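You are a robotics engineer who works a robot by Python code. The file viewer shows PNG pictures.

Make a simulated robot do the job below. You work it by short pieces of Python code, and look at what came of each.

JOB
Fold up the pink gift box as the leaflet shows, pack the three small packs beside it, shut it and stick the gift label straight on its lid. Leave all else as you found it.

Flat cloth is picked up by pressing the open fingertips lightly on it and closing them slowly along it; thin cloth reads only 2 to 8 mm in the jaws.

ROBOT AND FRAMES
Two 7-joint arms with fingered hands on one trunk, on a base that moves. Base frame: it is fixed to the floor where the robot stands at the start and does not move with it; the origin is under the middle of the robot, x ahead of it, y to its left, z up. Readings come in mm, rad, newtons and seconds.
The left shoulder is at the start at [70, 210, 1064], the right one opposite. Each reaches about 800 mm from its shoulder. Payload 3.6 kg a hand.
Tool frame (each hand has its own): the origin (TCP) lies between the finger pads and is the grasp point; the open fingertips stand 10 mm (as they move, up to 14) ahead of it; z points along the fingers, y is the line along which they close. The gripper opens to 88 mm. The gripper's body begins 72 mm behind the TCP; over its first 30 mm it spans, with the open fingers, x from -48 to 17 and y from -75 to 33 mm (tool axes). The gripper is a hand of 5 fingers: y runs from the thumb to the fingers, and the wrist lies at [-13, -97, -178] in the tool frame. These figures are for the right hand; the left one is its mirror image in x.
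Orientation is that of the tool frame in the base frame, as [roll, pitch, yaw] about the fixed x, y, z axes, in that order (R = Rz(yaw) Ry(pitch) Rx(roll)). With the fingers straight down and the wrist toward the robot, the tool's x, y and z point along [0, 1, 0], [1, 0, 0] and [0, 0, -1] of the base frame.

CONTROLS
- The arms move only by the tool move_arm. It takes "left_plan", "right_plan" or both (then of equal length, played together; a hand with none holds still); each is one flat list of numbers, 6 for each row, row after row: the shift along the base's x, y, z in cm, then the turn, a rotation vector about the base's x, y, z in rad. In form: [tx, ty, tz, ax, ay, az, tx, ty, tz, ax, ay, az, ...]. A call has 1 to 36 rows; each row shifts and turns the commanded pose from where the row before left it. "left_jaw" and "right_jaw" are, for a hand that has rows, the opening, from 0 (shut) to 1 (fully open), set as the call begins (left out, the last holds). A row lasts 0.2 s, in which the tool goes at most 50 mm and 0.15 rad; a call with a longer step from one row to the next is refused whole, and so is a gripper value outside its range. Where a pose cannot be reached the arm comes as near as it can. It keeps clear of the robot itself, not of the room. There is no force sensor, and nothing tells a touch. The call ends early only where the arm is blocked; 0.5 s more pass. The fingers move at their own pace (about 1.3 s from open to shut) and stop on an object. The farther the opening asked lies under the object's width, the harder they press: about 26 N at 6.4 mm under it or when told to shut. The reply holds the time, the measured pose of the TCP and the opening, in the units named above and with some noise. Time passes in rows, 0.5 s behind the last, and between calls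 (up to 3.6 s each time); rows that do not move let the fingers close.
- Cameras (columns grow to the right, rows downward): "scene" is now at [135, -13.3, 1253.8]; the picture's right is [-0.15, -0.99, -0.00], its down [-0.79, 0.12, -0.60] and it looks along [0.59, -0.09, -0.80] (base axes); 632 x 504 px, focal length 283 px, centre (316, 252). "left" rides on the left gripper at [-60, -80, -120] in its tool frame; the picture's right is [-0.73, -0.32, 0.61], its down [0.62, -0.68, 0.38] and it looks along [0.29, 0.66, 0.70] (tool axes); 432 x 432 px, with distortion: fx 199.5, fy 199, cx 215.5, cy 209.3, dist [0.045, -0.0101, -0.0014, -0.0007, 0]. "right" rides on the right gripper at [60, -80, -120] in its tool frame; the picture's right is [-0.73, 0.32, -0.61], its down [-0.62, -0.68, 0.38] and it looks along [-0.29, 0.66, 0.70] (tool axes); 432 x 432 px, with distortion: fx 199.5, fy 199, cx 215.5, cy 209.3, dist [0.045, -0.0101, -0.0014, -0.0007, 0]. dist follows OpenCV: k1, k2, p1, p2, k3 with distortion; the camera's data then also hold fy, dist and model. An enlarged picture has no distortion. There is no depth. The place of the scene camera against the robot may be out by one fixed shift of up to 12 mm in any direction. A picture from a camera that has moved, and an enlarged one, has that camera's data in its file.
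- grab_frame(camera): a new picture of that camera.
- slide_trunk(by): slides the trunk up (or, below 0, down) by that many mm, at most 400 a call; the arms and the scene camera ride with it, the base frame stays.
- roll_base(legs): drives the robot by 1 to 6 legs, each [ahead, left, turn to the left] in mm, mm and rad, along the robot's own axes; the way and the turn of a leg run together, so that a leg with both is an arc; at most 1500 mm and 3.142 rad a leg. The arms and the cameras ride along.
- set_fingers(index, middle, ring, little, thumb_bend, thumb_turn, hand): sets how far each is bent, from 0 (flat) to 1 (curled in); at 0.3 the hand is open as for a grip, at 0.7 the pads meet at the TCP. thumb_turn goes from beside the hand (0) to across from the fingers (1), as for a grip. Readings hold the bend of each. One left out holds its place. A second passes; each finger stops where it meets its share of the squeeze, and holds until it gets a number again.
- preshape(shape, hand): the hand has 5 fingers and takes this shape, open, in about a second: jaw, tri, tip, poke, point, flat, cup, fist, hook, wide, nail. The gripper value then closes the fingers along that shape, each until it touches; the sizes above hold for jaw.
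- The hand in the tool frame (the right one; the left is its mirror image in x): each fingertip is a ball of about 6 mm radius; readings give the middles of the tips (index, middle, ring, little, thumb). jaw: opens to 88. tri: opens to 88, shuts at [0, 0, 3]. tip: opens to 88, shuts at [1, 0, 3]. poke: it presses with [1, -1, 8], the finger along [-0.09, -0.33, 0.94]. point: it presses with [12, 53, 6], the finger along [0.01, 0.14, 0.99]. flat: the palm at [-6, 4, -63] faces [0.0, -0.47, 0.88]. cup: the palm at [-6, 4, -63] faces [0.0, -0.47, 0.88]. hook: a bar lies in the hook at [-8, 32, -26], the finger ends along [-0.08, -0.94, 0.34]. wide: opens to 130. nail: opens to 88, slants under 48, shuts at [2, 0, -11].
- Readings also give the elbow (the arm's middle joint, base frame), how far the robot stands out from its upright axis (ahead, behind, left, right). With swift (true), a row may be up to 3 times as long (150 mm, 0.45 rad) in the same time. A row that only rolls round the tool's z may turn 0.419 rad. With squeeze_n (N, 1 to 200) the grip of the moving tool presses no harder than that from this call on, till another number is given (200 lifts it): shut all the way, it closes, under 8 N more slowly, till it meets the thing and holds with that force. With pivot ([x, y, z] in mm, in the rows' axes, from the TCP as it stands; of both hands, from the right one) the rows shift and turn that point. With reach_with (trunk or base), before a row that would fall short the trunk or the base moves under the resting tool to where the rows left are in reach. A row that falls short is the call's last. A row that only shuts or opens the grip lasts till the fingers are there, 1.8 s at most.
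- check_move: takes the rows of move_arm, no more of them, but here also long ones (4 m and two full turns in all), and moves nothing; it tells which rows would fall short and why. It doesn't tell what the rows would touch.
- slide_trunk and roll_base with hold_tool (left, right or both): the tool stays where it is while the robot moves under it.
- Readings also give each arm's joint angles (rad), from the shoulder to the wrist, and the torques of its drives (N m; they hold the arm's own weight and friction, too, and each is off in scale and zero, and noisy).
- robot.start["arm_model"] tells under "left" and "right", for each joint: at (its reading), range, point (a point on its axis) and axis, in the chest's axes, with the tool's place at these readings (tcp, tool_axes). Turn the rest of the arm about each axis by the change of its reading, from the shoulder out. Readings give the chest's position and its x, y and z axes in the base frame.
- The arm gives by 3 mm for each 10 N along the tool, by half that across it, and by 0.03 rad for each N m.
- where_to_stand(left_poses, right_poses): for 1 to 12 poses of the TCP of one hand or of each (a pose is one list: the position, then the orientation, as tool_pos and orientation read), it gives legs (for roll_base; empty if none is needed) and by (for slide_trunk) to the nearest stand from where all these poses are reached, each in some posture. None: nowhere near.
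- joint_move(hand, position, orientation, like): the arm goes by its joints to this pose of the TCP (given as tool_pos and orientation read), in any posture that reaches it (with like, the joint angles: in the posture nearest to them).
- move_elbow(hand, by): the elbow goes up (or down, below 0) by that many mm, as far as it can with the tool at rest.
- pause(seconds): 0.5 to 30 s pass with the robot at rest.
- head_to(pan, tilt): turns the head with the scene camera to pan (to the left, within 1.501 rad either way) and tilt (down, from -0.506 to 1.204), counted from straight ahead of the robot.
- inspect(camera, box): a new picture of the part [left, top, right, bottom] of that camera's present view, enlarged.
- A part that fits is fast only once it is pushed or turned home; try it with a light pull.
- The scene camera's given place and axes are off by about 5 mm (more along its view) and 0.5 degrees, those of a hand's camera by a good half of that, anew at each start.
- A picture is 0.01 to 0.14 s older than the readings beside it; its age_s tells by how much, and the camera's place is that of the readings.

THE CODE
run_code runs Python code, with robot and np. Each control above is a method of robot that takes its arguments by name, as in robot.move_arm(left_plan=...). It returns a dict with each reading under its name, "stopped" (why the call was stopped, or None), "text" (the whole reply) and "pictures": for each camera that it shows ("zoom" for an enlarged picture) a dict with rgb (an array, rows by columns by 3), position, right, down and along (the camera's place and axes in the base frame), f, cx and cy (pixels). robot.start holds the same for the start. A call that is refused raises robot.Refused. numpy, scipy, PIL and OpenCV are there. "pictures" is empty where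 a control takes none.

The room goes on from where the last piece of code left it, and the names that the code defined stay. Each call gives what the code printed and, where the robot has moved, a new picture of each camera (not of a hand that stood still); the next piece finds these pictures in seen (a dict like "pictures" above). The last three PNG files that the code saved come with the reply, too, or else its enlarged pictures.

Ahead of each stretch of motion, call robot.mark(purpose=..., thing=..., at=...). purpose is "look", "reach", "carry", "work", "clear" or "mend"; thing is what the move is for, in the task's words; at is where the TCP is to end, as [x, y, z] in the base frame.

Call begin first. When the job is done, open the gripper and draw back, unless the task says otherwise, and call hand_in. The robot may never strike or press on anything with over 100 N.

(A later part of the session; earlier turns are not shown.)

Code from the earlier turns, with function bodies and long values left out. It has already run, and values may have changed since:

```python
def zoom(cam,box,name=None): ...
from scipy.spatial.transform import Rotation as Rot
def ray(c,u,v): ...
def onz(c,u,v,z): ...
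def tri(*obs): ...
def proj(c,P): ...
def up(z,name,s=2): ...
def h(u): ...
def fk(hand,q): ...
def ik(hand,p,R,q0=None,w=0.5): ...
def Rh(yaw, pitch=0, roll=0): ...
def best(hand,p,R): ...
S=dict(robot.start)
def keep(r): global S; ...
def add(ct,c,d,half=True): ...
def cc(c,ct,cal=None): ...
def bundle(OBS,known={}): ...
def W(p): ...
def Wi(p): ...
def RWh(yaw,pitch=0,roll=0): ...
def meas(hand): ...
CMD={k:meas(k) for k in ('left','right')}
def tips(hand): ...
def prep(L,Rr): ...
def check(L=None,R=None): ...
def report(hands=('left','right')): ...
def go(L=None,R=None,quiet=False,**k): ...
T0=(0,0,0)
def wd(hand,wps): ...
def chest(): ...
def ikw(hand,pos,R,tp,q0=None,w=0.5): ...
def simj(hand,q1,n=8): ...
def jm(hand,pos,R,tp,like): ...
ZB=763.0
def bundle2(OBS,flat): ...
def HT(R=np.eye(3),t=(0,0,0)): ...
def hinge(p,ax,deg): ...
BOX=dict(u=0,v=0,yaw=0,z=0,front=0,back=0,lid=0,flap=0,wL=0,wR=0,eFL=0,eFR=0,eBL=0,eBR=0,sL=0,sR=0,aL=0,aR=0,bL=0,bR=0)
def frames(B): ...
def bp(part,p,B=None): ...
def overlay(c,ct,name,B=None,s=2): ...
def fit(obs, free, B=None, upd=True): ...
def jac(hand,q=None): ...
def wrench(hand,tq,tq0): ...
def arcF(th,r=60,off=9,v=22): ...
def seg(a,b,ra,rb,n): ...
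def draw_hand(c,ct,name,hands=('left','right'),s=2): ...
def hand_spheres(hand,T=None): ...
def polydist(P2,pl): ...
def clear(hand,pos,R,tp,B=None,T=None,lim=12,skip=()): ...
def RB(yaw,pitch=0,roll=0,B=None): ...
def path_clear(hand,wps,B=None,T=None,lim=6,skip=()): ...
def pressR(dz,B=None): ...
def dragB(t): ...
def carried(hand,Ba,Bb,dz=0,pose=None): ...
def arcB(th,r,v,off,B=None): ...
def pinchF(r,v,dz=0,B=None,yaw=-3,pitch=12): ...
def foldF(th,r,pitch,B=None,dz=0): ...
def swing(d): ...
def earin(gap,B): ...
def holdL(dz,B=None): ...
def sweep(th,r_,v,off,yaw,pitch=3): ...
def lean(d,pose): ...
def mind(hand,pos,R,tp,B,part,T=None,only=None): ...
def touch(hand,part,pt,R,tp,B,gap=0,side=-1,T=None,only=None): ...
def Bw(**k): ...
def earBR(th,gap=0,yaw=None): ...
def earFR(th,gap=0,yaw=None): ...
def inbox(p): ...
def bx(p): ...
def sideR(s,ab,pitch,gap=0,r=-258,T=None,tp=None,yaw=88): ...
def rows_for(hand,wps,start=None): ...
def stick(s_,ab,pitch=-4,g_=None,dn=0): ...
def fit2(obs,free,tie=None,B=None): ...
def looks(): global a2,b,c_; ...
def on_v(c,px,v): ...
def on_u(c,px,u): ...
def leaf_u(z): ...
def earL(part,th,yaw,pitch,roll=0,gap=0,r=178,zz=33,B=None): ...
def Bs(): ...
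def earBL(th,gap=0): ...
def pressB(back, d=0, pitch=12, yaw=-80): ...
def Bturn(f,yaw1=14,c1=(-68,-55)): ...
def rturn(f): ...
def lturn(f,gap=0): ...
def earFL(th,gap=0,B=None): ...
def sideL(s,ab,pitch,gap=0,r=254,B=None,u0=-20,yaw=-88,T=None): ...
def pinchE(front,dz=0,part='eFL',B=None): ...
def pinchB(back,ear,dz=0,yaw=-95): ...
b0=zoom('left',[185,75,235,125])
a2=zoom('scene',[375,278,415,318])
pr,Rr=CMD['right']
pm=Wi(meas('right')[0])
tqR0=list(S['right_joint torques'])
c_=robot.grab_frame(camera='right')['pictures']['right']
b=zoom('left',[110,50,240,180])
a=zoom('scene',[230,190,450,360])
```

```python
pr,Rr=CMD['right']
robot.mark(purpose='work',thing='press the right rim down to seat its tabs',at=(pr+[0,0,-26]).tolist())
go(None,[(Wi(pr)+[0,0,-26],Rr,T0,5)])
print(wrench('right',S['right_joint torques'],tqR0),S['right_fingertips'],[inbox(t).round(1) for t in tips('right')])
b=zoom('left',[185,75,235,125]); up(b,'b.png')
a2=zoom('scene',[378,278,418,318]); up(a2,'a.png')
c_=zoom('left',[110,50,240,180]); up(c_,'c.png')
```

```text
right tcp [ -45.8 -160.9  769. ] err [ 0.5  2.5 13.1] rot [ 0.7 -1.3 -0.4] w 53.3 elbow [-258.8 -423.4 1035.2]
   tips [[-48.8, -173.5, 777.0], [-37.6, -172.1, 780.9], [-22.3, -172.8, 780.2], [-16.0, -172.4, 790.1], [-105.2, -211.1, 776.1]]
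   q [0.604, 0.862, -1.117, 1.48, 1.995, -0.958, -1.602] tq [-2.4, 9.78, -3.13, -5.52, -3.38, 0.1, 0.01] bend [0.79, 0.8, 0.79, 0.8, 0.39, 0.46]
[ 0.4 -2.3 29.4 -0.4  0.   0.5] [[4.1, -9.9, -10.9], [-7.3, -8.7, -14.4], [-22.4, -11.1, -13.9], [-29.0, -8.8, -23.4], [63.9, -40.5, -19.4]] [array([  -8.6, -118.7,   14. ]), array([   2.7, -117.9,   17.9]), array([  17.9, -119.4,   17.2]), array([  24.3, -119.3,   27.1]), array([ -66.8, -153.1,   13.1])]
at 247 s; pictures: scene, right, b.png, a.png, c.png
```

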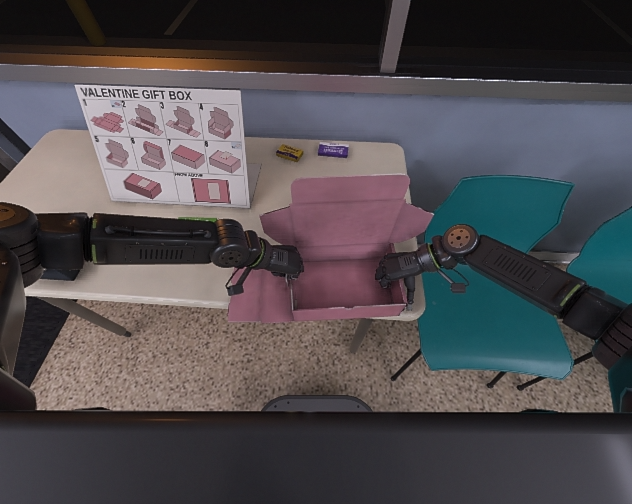

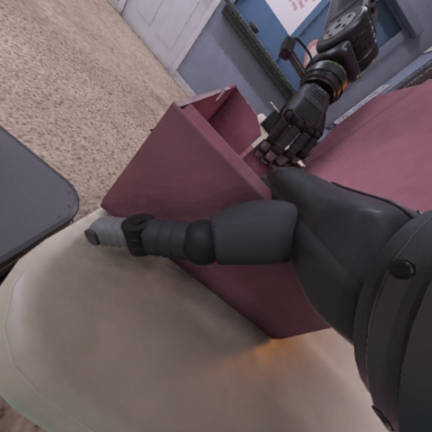

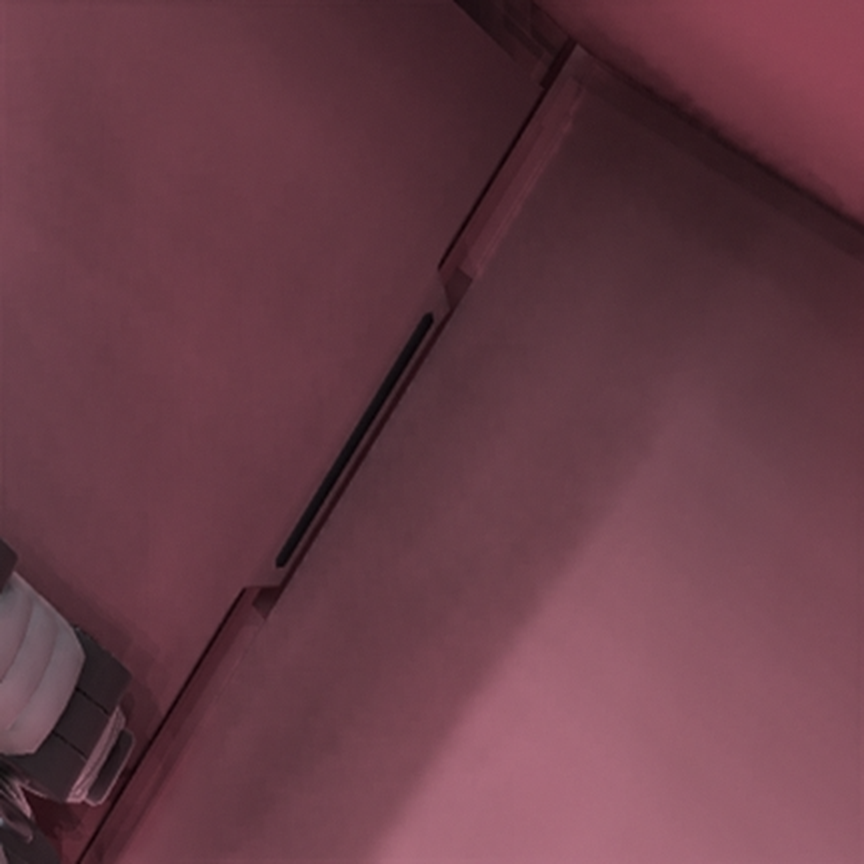

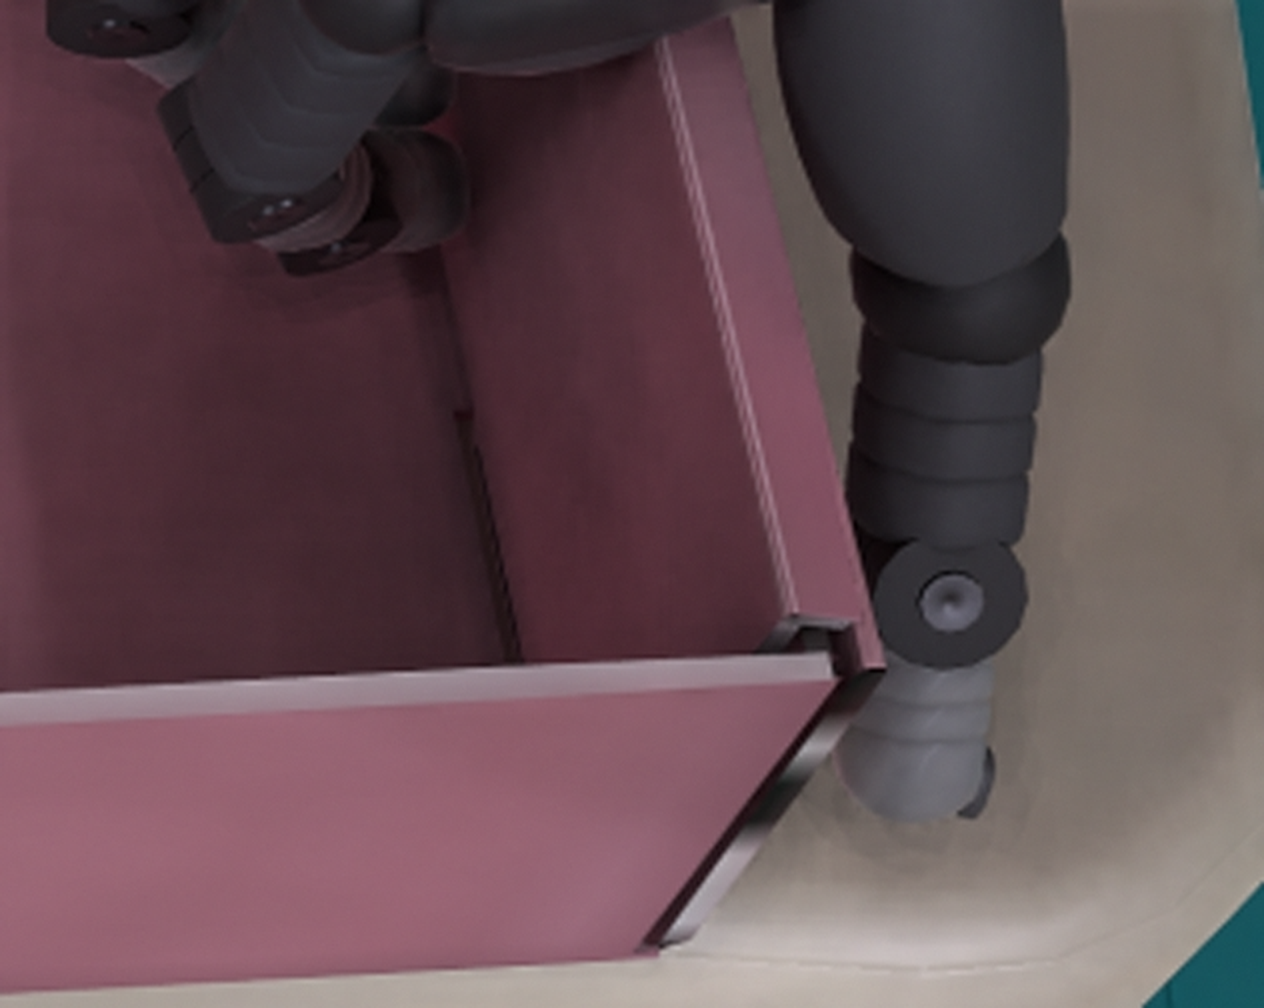

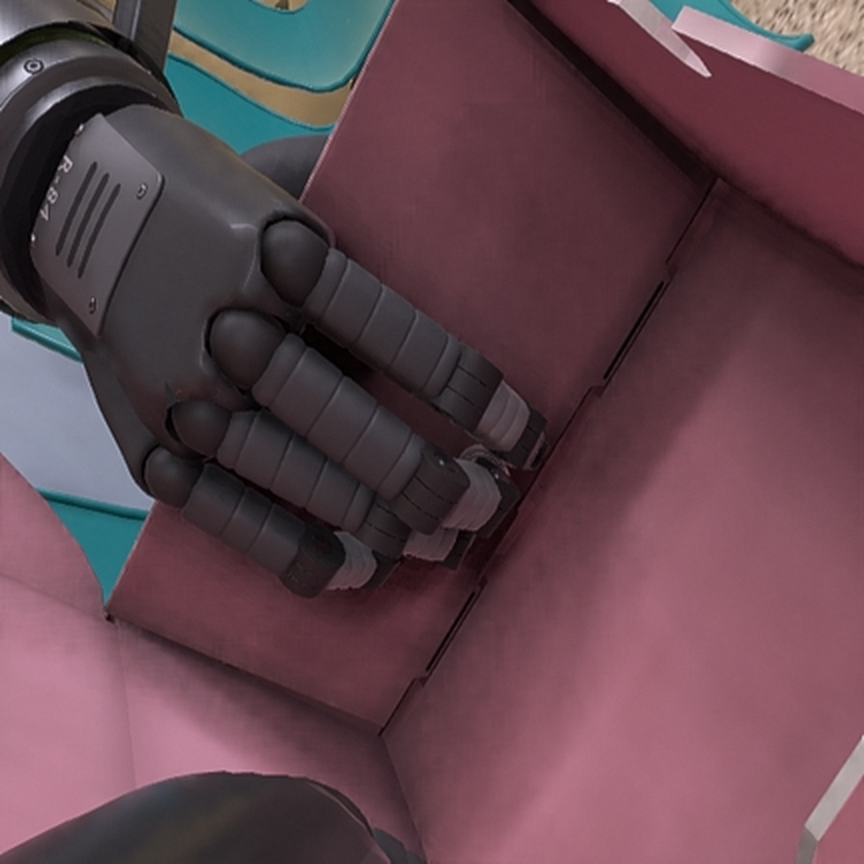

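```python
cs=cc(a2,'scene'); cl=cc(b,'left')
x1,e=tri((cs,h(454),h(411)),(cl,h(272),h(617))); print('slot',inbox(Wi(x1)),e)
x2,e=tri((cs,h(476),h(447)),(cl,h(281),h(564))); print('bead',inbox(Wi(x2)),e)
s0=inbox(Wi(x1)); print('cam',inbox(Wi(cl['position'])))
for nm,px in [('slot back',(272,617)),('slot front',(473,278)),('tab back',(275,585)),('tab front',(449,305)),('edge back',(244,588)),('edge front',(440,268)),('bead back',(281,564)),('bead front',(431,316))]:
    print(nm,[on_v(cl,px,s0[1]-d).tolist() for d in (0,1.5,3)])
l_=robot.grab_frame(camera='left')['pictures']['left']; overlay(l_,'left','c.png')
z1=zoom('scene',[222,288,252,322]); up(z1,'a.png')
```

```text
slot [ -26.6 -125.1   -0.1] [1.8, 1.8]
bead [ -30.8 -126.1    1.3] [1.6, 1.6]
cam [-60.9 197.8 142.4]
slot back [[-28.2, -125.1, -0.8], [-28.1, -126.6, -1.5], [-27.9, -128.1, -2.2]]
slot front [[-60.8, -125.1, -0.3], [-60.8, -126.6, -1.0], [-60.8, -128.1, -1.6]]
tab back [[-30.6, -125.1, 0.5], [-30.5, -126.6, -0.2], [-30.3, -128.1, -0.8]]
tab front [[-57.9, -125.1, 0.3], [-57.9, -126.6, -0.4], [-57.8, -128.1, -1.0]]
edge back [[-28.9, -125.1, 2.8], [-28.7, -126.6, 2.2], [-28.6, -128.1, 1.5]]
edge front [[-59.7, -125.1, 2.7], [-59.7, -126.6, 2.1], [-59.7, -128.1, 1.4]]
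bead back [[-32.4, -125.1, 1.0], [-32.2, -126.6, 0.4], [-32.1, -128.1, -0.3]]
bead front [[-56.3, -125.1, 1.2], [-56.2, -126.6, 0.5], [-56.2, -128.1, -0.2]]
at 247 s; pictures: c.png, a.png
```

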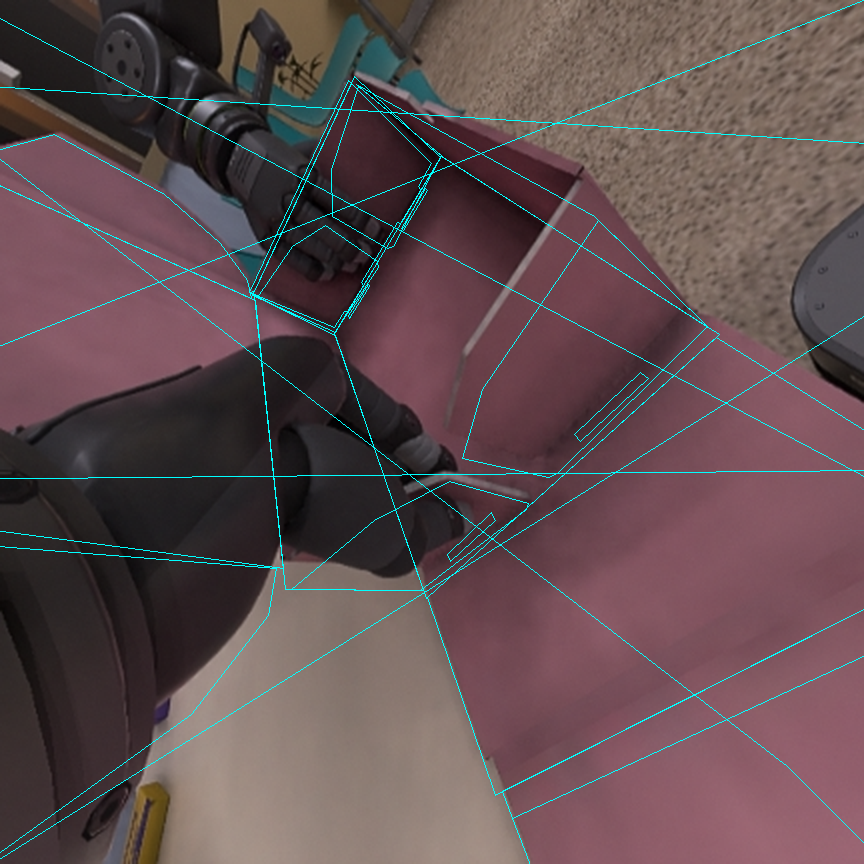

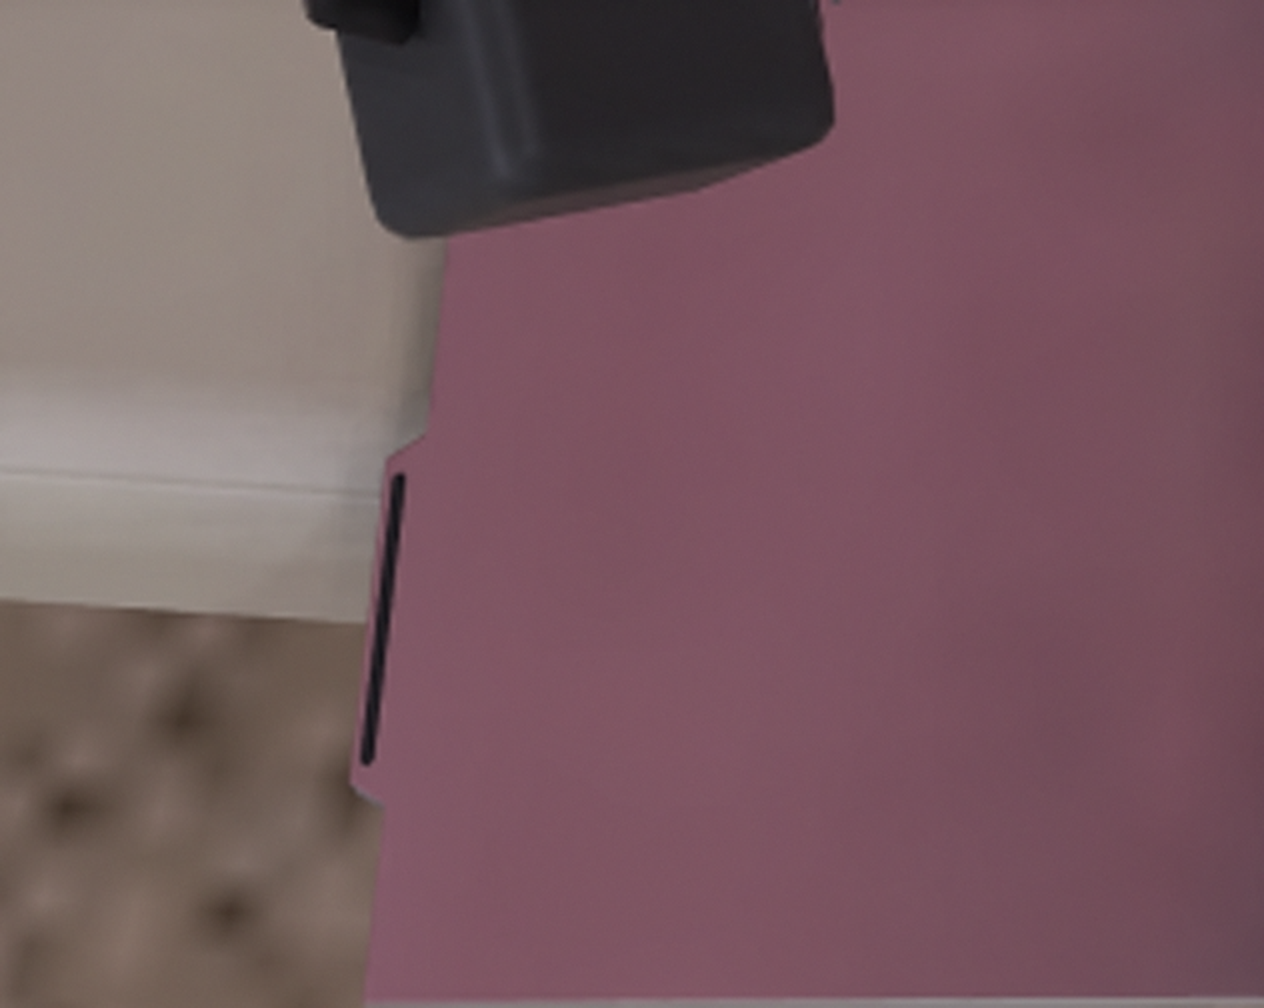

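```python
pr,Rr=CMD['right']
go(None,[(Wi(pr)+[0,1.5,-11],Rr,T0,4)])
print(wrench('right',S['right_joint torques'],tqR0),S['right_fingertips'],[inbox(t).round(1) for t in tips('right')])
b=zoom('left',[185,75,235,125]); up(b,'b.png')
a2=zoom('scene',[378,278,418,318]); up(a2,'a.png')
c_=zoom('right',[150,85,300,235]); up(c_,'c.png')
```

```text
STOPPED stopped in row 4 (right hand): the arm was blocked; the commanded pose is now the measured one
t: 248.6
left_tool_pos: [546.2, -380.9, 797.8]
left_orientation: [-3.14, -0.2, 0.221]
left_grip_width: 0.0
left_shape: wide
left_bend: [0.71, 0.71, 0.7, 0.71, 0.67, 1.0]
left_fingertips: [[-4.7, 1.3, 2.2], [8.3, 3.9, 1.9], [23.9, 6.2, 1.0], [35.4, 6.5, -11.6], [-0.2, -8.2, 3.3]]
left_joint angles: [1.26, 0.719, -1.951, 1.826, 1.211, -0.415, -0.412]
left_joint torques: [11.35, 5.72, 2.14, -1.51, -0.22, -0.52, 0.08]
left_elbow: [354.4, -84.2, 1119.7]
right_tool_pos: [581.4, -605.3, 768.6]
right_orientation: [2.895, 0.046, -2.843]
right_grip_width: 53.0
right_shape: fingers
right_bend: [0.8, 0.81, 0.8, 0.81, 0.36, 0.47]
right_fingertips: [[3.2, -11.4, -9.5], [-6.8, -9.2, -13.8], [-21.5, -11.5, -15.5], [-27.6, -9.3, -22.9], [63.9, -40.5, -19.4]]
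right_joint angles: [0.597, 0.869, -1.105, 1.504, 1.974, -0.939, -1.595]
right_joint torques: [7.01, 7.86, 3.66, -0.96, -0.81, 0.11, -0.1]
right_elbow: [418.8, -909.7, 1037.1]
right joints allow a turn about the tool's z of: [0.698, -2.269]
trunk travel left (down, up): [-745.0, 195.0]
robot x, y, heading: [136.5, -531.4, 0.207]
stands out: [484.0, 267.0, 465.0, 503.0]
chest position: [137.8, -530.4, 1208.6]
chest axes: [[0.9791, 0.2036, -0.0014], [-0.2036, 0.9791, 0.0004], [0.0015, -0.0001, 1.0]]
head pan, tilt: [-0.002, 1.018]
stopped in row 4 (right hand): the arm was blocked; the commanded pose is now the measured one
right tcp [ -41.  -160.3  768.6] err [ 5.2  1.6 23.7] rot [ 0.4 -2.6 -0.6] w 53.0 elbow [-261.5 -425.8 1037.1]
   tips [[-43.2, -173.9, 774.9], [-33.6, -171.9, 780.0], [-18.8, -173.2, 781.8], [-13.1, -172.3, 789.8], [-100.8, -210.3, 774.6]]
   q [0.597, 0.869, -1.105, 1.504, 1.974, -0.939, -1.595] tq [7.01, 7.86, 3.66, -0.96, -0.81, 0.11, -0.1] bend [0.8, 0.81, 0.8, 0.81, 0.36, 0.47]
[-2.8 -3.4  7.4 -0.5 -0.1 -0. ] [[3.2, -11.4, -9.5], [-6.8, -9.2, -13.8], [-21.5, -11.5, -15.5], [-27.6, -9.3, -22.9], [63.9, -40.5, -19.4]] [array([  -3. , -119.4,   11.9]), array([   6.7, -117.9,   17. ]), array([  21.4, -119.9,   18.8]), array([  27.2, -119.3,   26.8]), array([ -62.4, -152.6,   11.6])]
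at 249 s; pictures: scene, right, b.png, a.png, c.png
```

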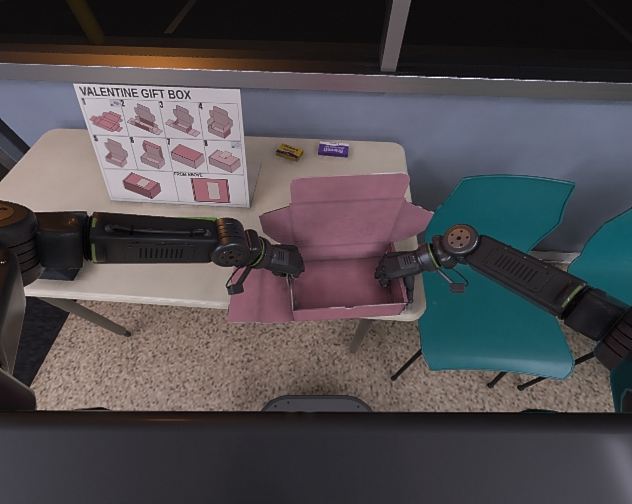

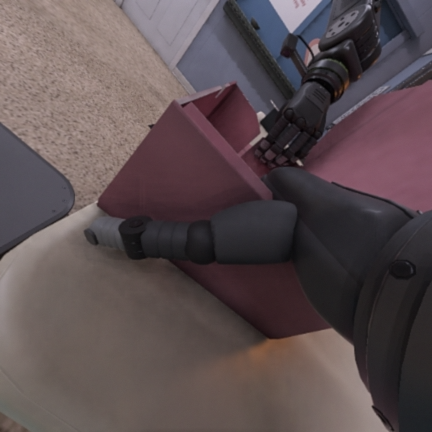

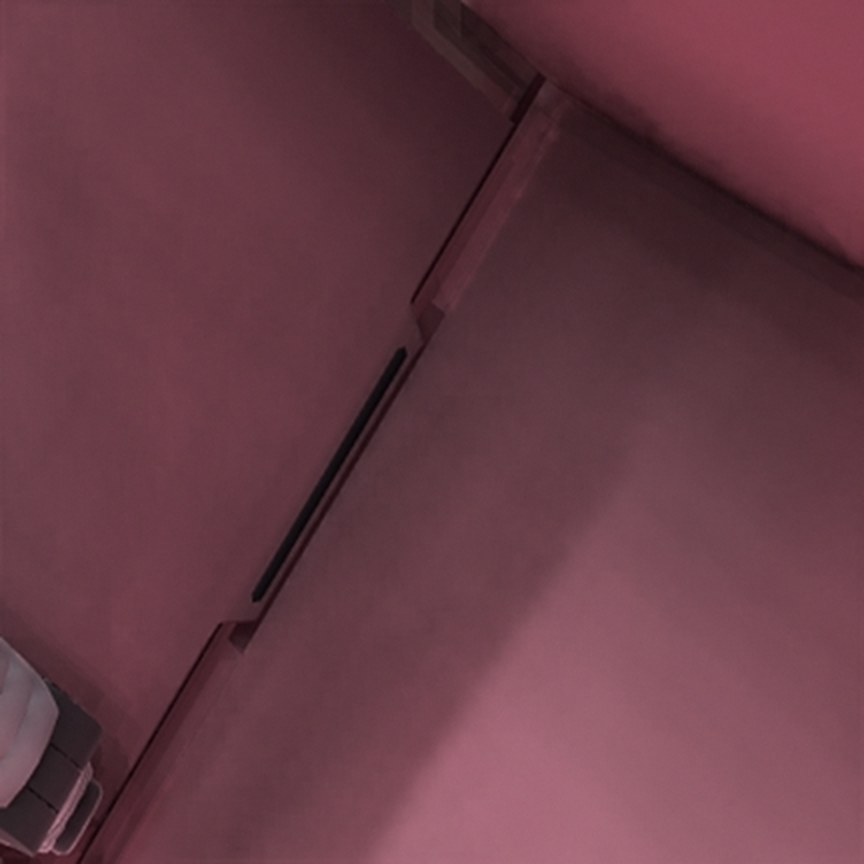

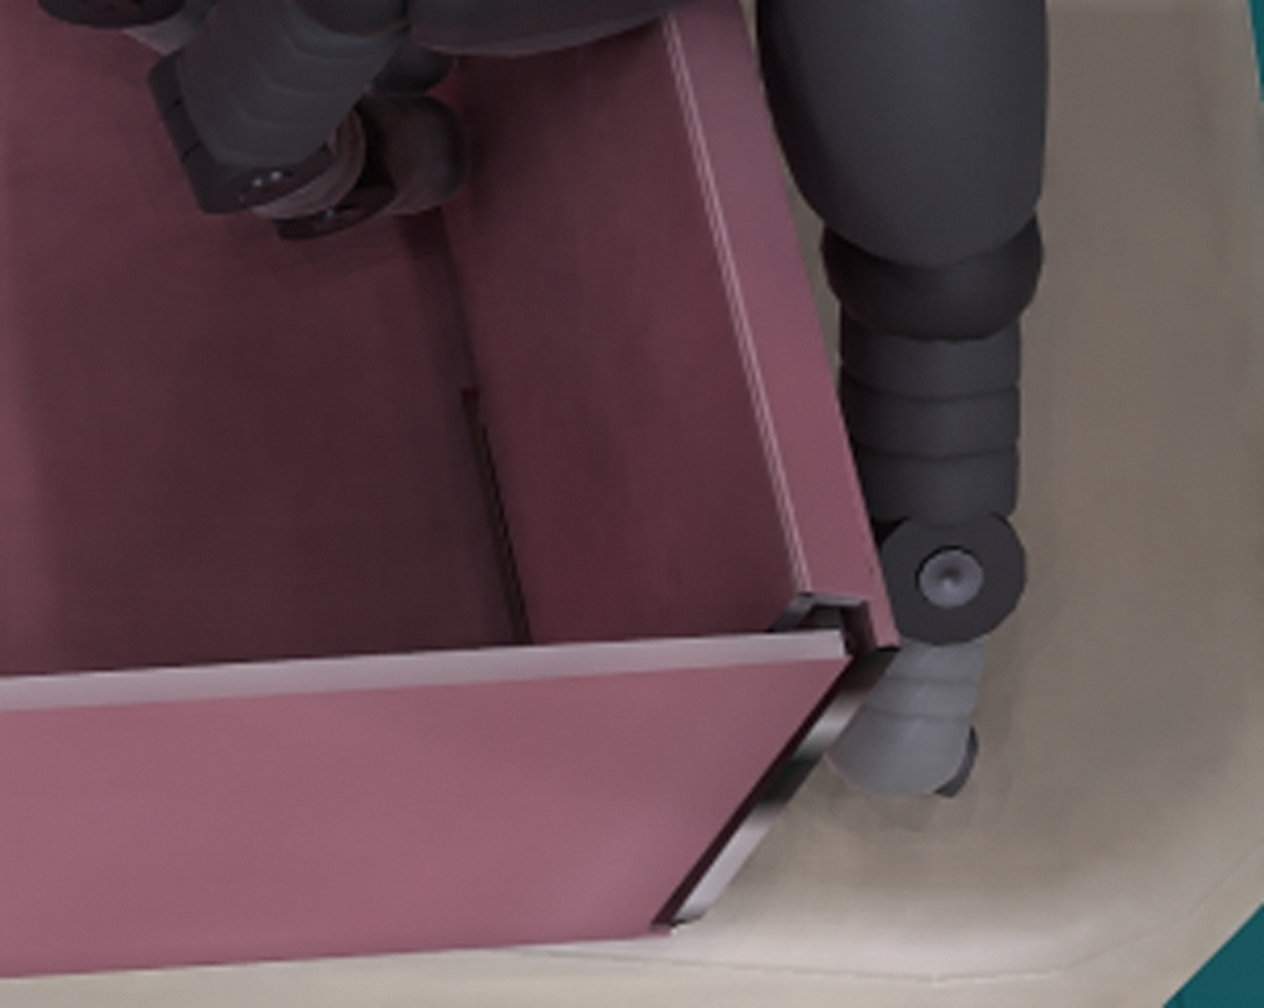

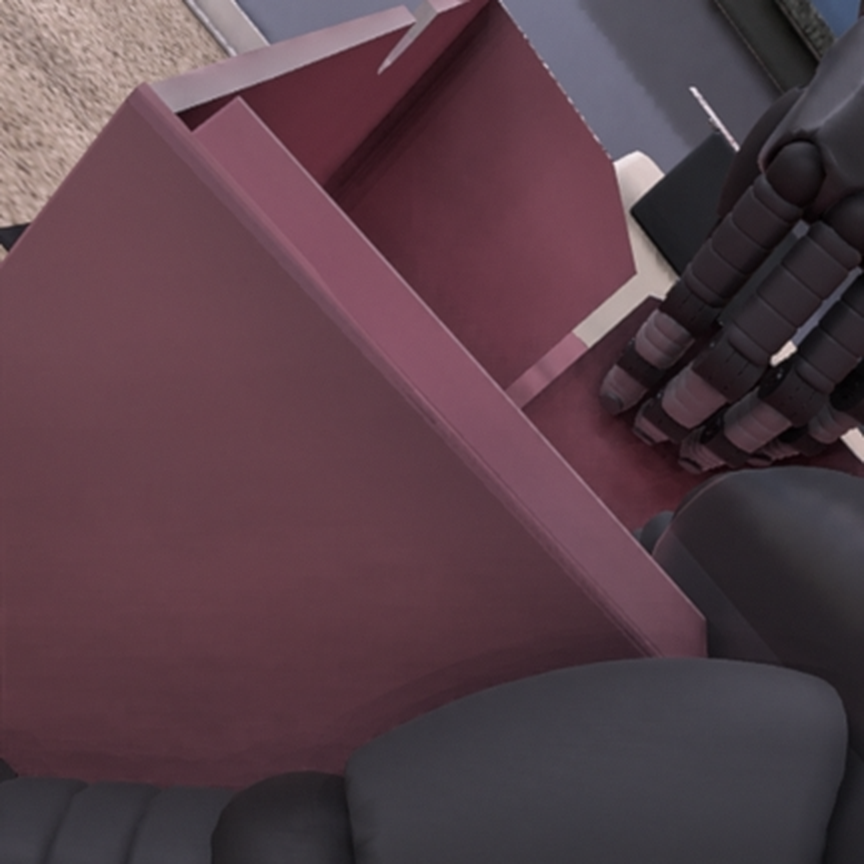

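```python
CMD['right']=meas('right'); CMD['left']=meas('left')
robot.mark(purpose='clear',thing='right inner wall of the gift box: ease off to see that it holds',at=(CMD['right'][0]+[0,0,10]).tolist())
r=keep(robot.set_fingers(index=0.68,middle=0.68,ring=0.68,little=0.68,hand='right'))
b0=zoom('left',[185,75,235,125]); up(b0,'c.png')
pr,Rr=CMD['right']; go(None,[(Wi(pr)+[0,0,10],Rr,T0,2)])
print(S['right_fingertips'],[inbox(t).round(1) for t in tips('right')])
b=zoom('left',[185,75,235,125]); up(b,'b.png')
a2=zoom('scene',[378,278,418,318]); up(a2,'a.png')
```

```text
right tcp [ -43.3 -160.9  776.3] err [-2.3 -0.7 -2.3] rot [0.1 0.6 0.1] w 87.3 elbow [-261.5 -429.1 1036.3]
   tips [[-49.6, -153.0, 774.4], [-34.6, -150.4, 775.3], [-21.8, -150.8, 778.8], [-10.2, -149.3, 790.1], [-126.0, -208.3, 814.0]]
   q [0.602, 0.883, -1.101, 1.524, 1.976, -0.949, -1.574] tq [9.11, 6.13, 5.53, 2.66, 0.48, -0.08, -0.06] bend [0.67, 0.67, 0.68, 0.67, 0.36, 0.14]
[[5.5, 7.8, 3.7], [-9.7, 9.0, 3.7], [-22.5, 8.2, 0.3], [-34.6, 11.2, -10.1], [85.5, -27.8, -49.2]] [array([ -8.2, -98.2,  11.4]), array([  6.9, -96.4,  12.3]), array([ 19.7, -97.4,  15.8]), array([ 31.3, -96.6,  27.1]), array([ -87.5, -149.3,   51. ])]
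at 251 s; pictures: scene, right, c.png, b.png, a.png
```

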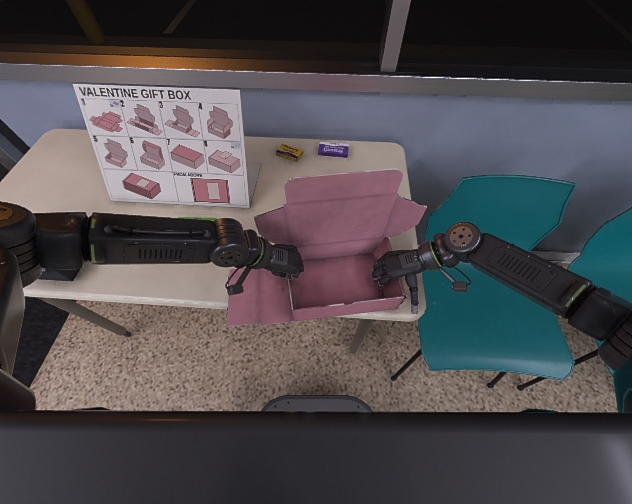

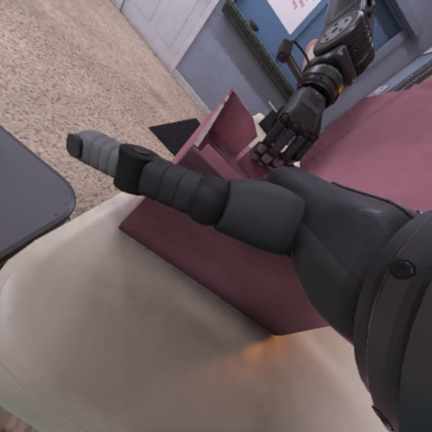

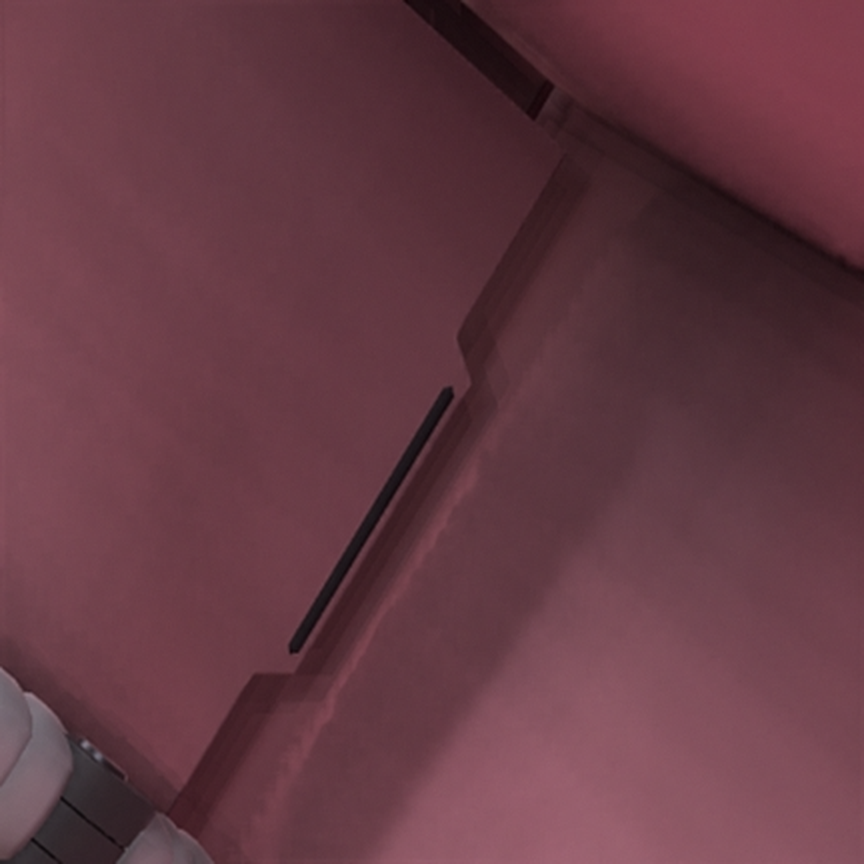

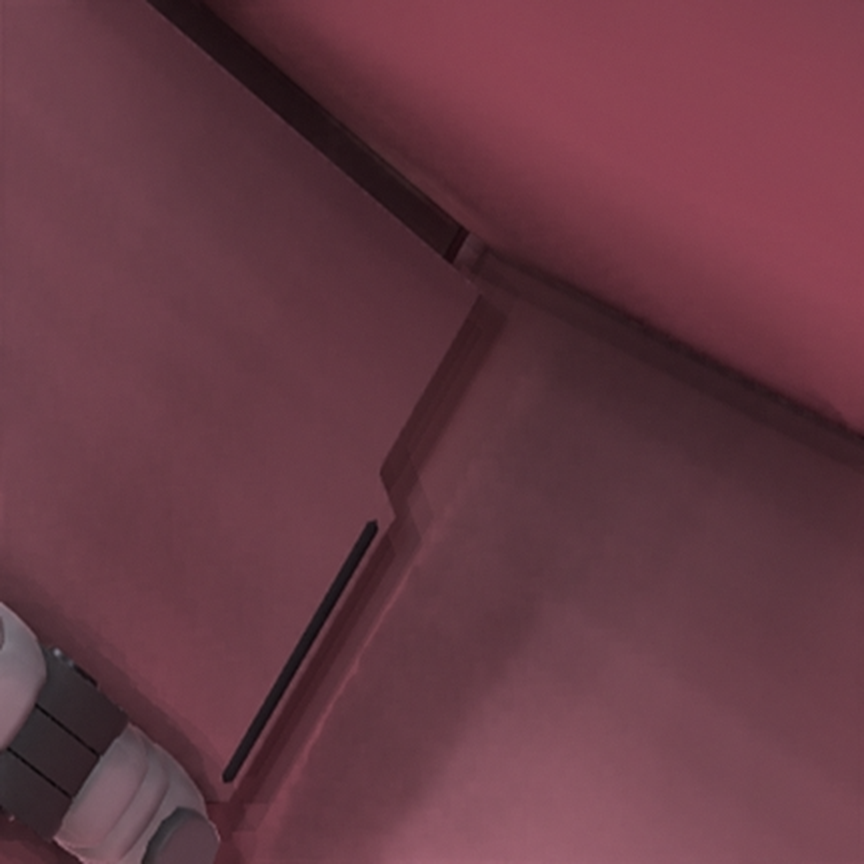

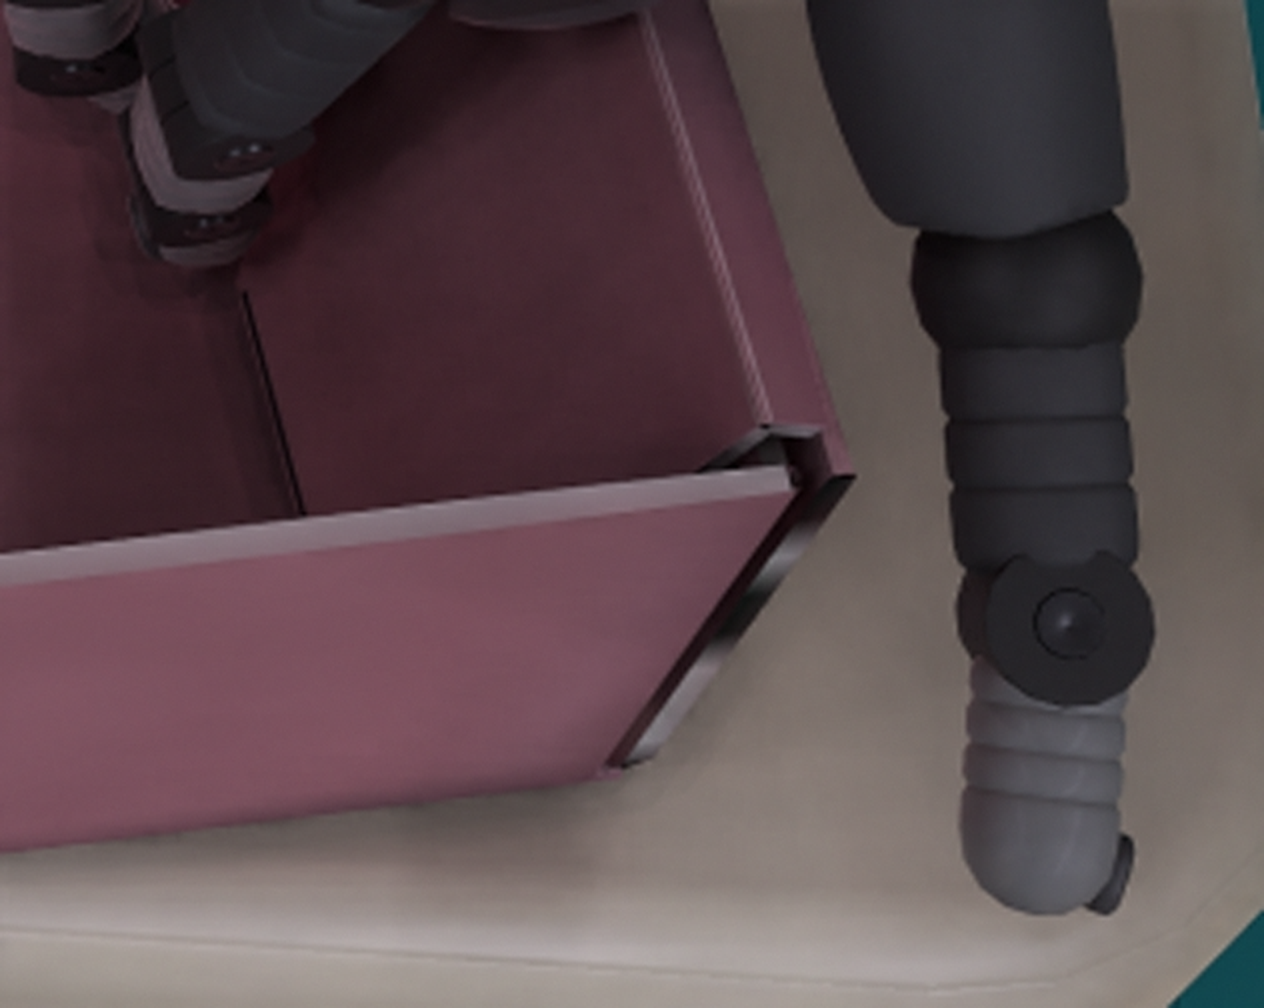

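```python
a=zoom('scene',[230,190,450,360]); l_=robot.grab_frame(camera='left')['pictures']['left']; r_=robot.grab_frame(camera='right')['pictures']['right']
BOX.update(yaw=7,u=-40,v=-60,aR=62,bR=105,sR=88)
overlay(a,'scene','a.png'); up(l_,'b.png'); up(r_,'c.png'); report()
```

```text
left tcp [-28.9  67.8 797.3] err [ 1.5  1.2 -0.5] rot [-0.2 -0.1  0.3] w 0.0 elbow [-162.   396.5 1124.1]
   tips [[-32.5, 65.6, 793.0], [-20.0, 65.2, 797.2], [-6.5, 65.3, 801.4], [2.1, 66.1, 815.8], [-30.5, 74.6, 795.1]]
   q [1.255, 0.724, -1.95, 1.827, 1.203, -0.412, -0.405] tq [9.61, 3.32, 2.3, 0.55, 0.02, -0.05, 0.08] bend [0.71, 0.71, 0.71, 0.73, 0.68, 1.0]
right tcp [ -43.3 -160.9  776.3] err [-2.3 -0.7 -2.3] rot [0.1 0.6 0.1] w 87.3 elbow [-261.5 -429.1 1036.3]
   tips [[-49.6, -153.0, 774.4], [-34.6, -150.4, 775.3], [-21.8, -150.8, 778.8], [-10.2, -149.3, 790.1], [-126.0, -208.3, 814.0]]
   q [0.602, 0.883, -1.101, 1.524, 1.976, -0.949, -1.574] tq [9.11, 6.13, 5.53, 2.66, 0.48, -0.08, -0.06] bend [0.67, 0.67, 0.68, 0.67, 0.36, 0.14]
at 251 s; pictures: a.png, b.png, c.png
```

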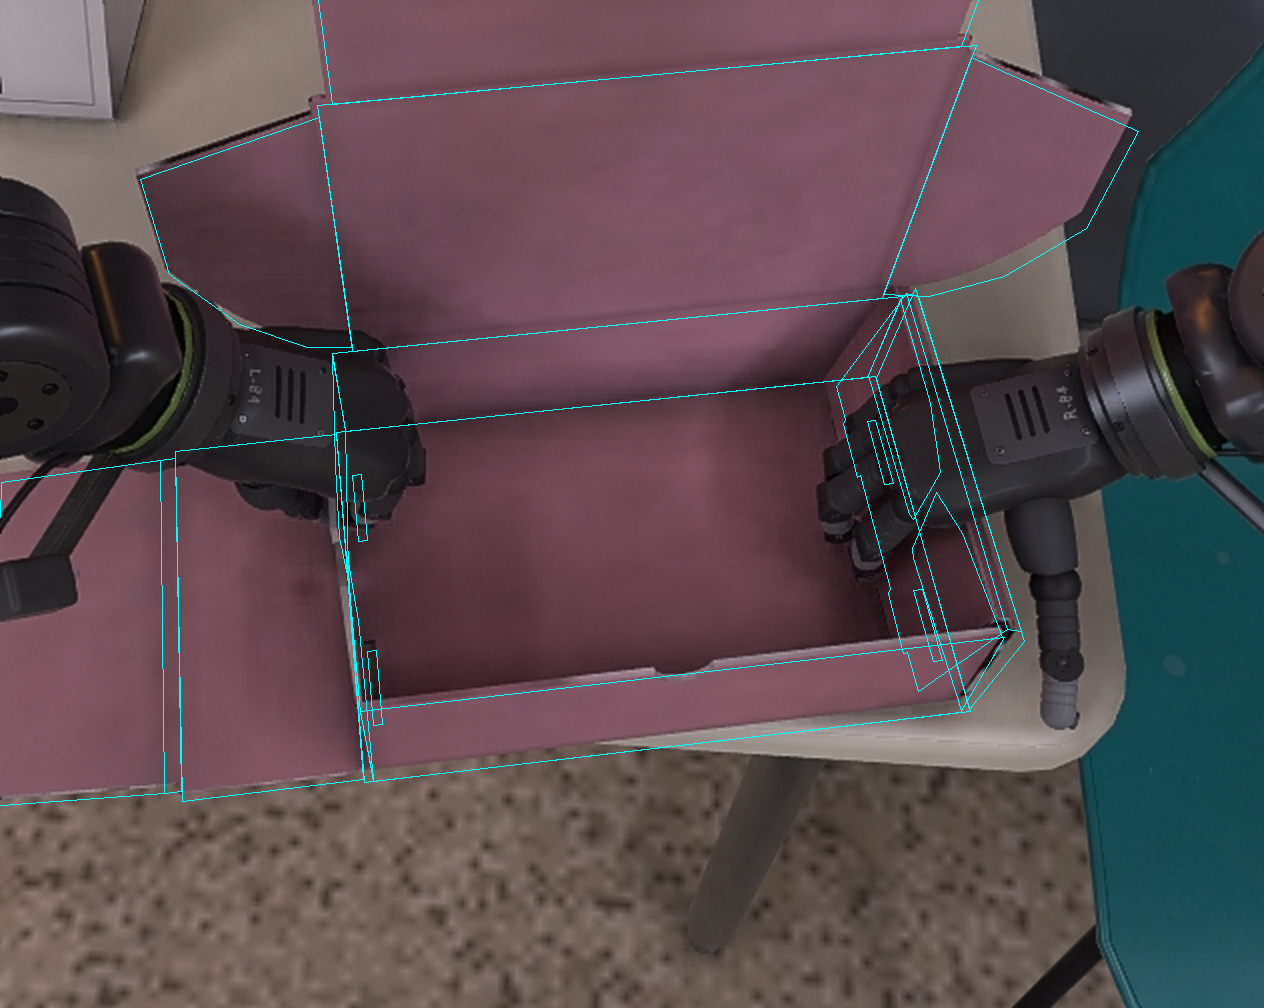

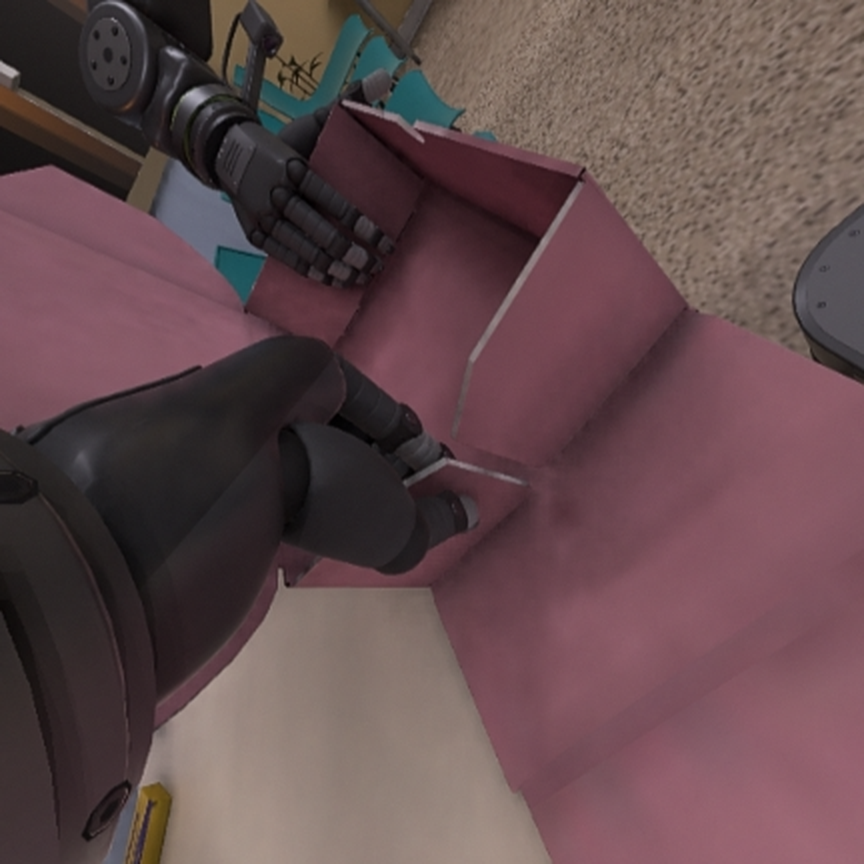

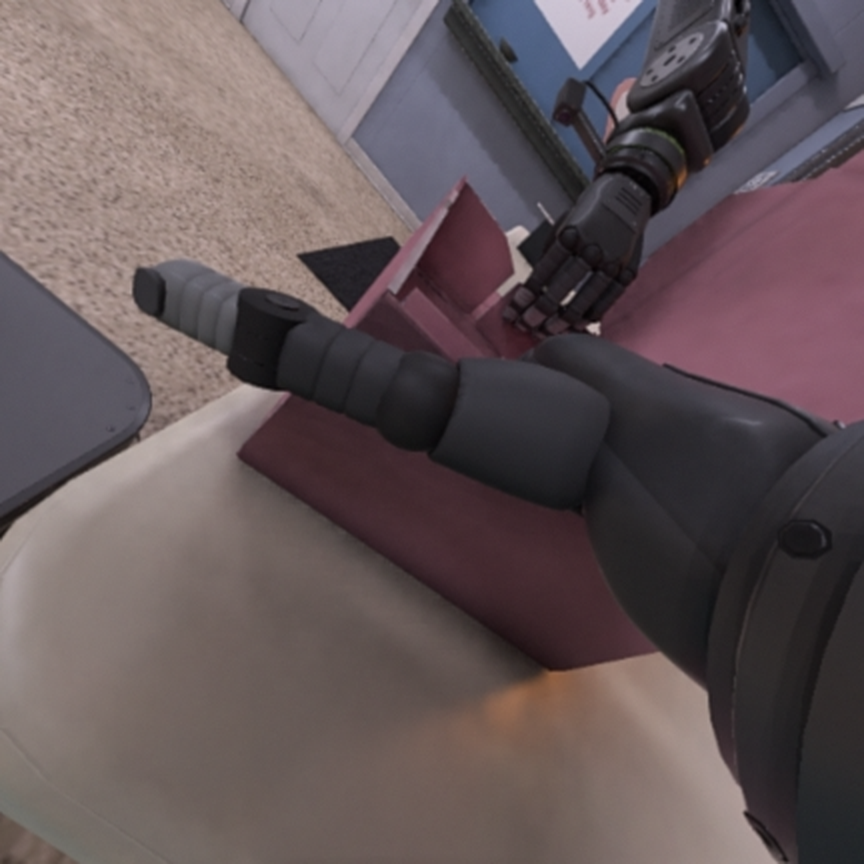

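```python
def frames(B):
    T={}; T['base']=HT(Rot.from_euler('xyz',[B.get('rx',0),B.get('ry',0),B['yaw']],degrees=True).as_matrix(),(B['u'],B['v'],ZB+B['z']))
    T['front']=T['base']@hinge((-81,0,0),(0,1,0),B['front']); T['back']=T['base']@hinge((81,0,0),(0,-1,0),B['back'])
    T['lid']=T['back']@hinge((153,0,0),(0,-1,0),B['lid']); T['flap']=T['lid']@hinge((309,0,0),(0,-1,0),B['flap'])
    for s,k in ((1,'L'),(-1,'R')):
        T['w'+k]=T['lid']@hinge((0,s*112,0),(s,0,0),B['w'+k])
        T['eF'+k]=T['front']@hinge((0,s*120.5,0),(s,0,0),B['eF'+k]); T['eB'+k]=T['back']@hinge((0,s*120.5,0),(s,0,0),B['eB'+k])
        T['s'+k]=T['base']@hinge((0,s*124.5,0),(s,0,0),B['s'+k]); T['a'+k]=T['s'+k]@hinge((0,s*197,0),(s,0,0),B['a'+k]); T['b'+k]=T['a'+k]@hinge((0,s*204,0),(s,0,0),B['b'+k])
    return T
BOX.update(rx=0,ry=0)
B=fit([(a,'scene','base',(-81,-124.5),(962,695)),(a,'scene','front',(-152,-120.5),(1003,630)),(a,'scene','sR',(-80,-197),(1019,630)),(a,'scene','sL',(-80,197),(182,792)),(a,'scene','base',(-25.5,117),(369,643)),(a,'scene','lid',(309,112),(312,98)),(a,'scene','lid',(309,-112),(970,36)),(a,'scene','back',(153,-120.5),(905,290)),(a2,'scene','bR',(-76,-204),(765,425)),
 (r_,'right','base',(-81,-124.5),(238,456)),(r_,'right','base',(81,-124.5),(552,670)),(r_,'right','front',(-152,120.5),(465,178)),(r_,'right','bR',(-76,-204),(417,288)),
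 (l_,'left','front',(-152,120.5),(583,172)),(l_,'left','front',(-152,-120.5),(343,101)),(l_,'left','base',(-81,124.5),(692,310)),(l_,'left','base',(81,124.5),(432,587)),(l_,'left','sL',(80,197),(514,792)),(l_,'left','bR',(76,-204),(247,311)),(l_,'left','bR',(-73,-274),(422,183))],['u','v','z','yaw','rx','ry','front','back','lid','sR','bR'],upd=False)
pm,Rm=meas('right')
for uu in (-30,0,20): print(((W(bp('bR',(uu,-204),B))-pm)@Rm).round(1),bp('bR',(uu,-204),B).round(1))
```

```text
{'u': -36.8, 'v': -58.8, 'z': 0.4, 'yaw': 7.3, 'rx': 0.1, 'ry': 0.8, 'front': 89.9, 'back': 94.8, 'lid': -4.0, 'sR': 89.8, 'bR': 94.1} res mm [ 2.3  2.5  0.   1.2 -1.9 -1.1 -0.9  0.6  0.   0.2  0.6  0.  -0.5  0.1 -3.4  0.9  0.6 -1.1 -6.  -0.5 -0.9  6.2 -1.5 -3.  -1.5  0.2 -1.   1.6 -2.7
  0.8  2.7  0.4 -0.3  6.4 -0.6  0.4 -4.4  0.8 -0.5 -0.2]
[  6.6  -2.2 -66.1] [ -50.4 -180.2  839.5]
[-23.3  -1.7 -64.4] [ -20.7 -176.4  839.1]
[-43.3  -1.4 -63.3] [  -0.8 -173.9  838.8]
at 251 s; pictures: none, as the robot has not moved
```

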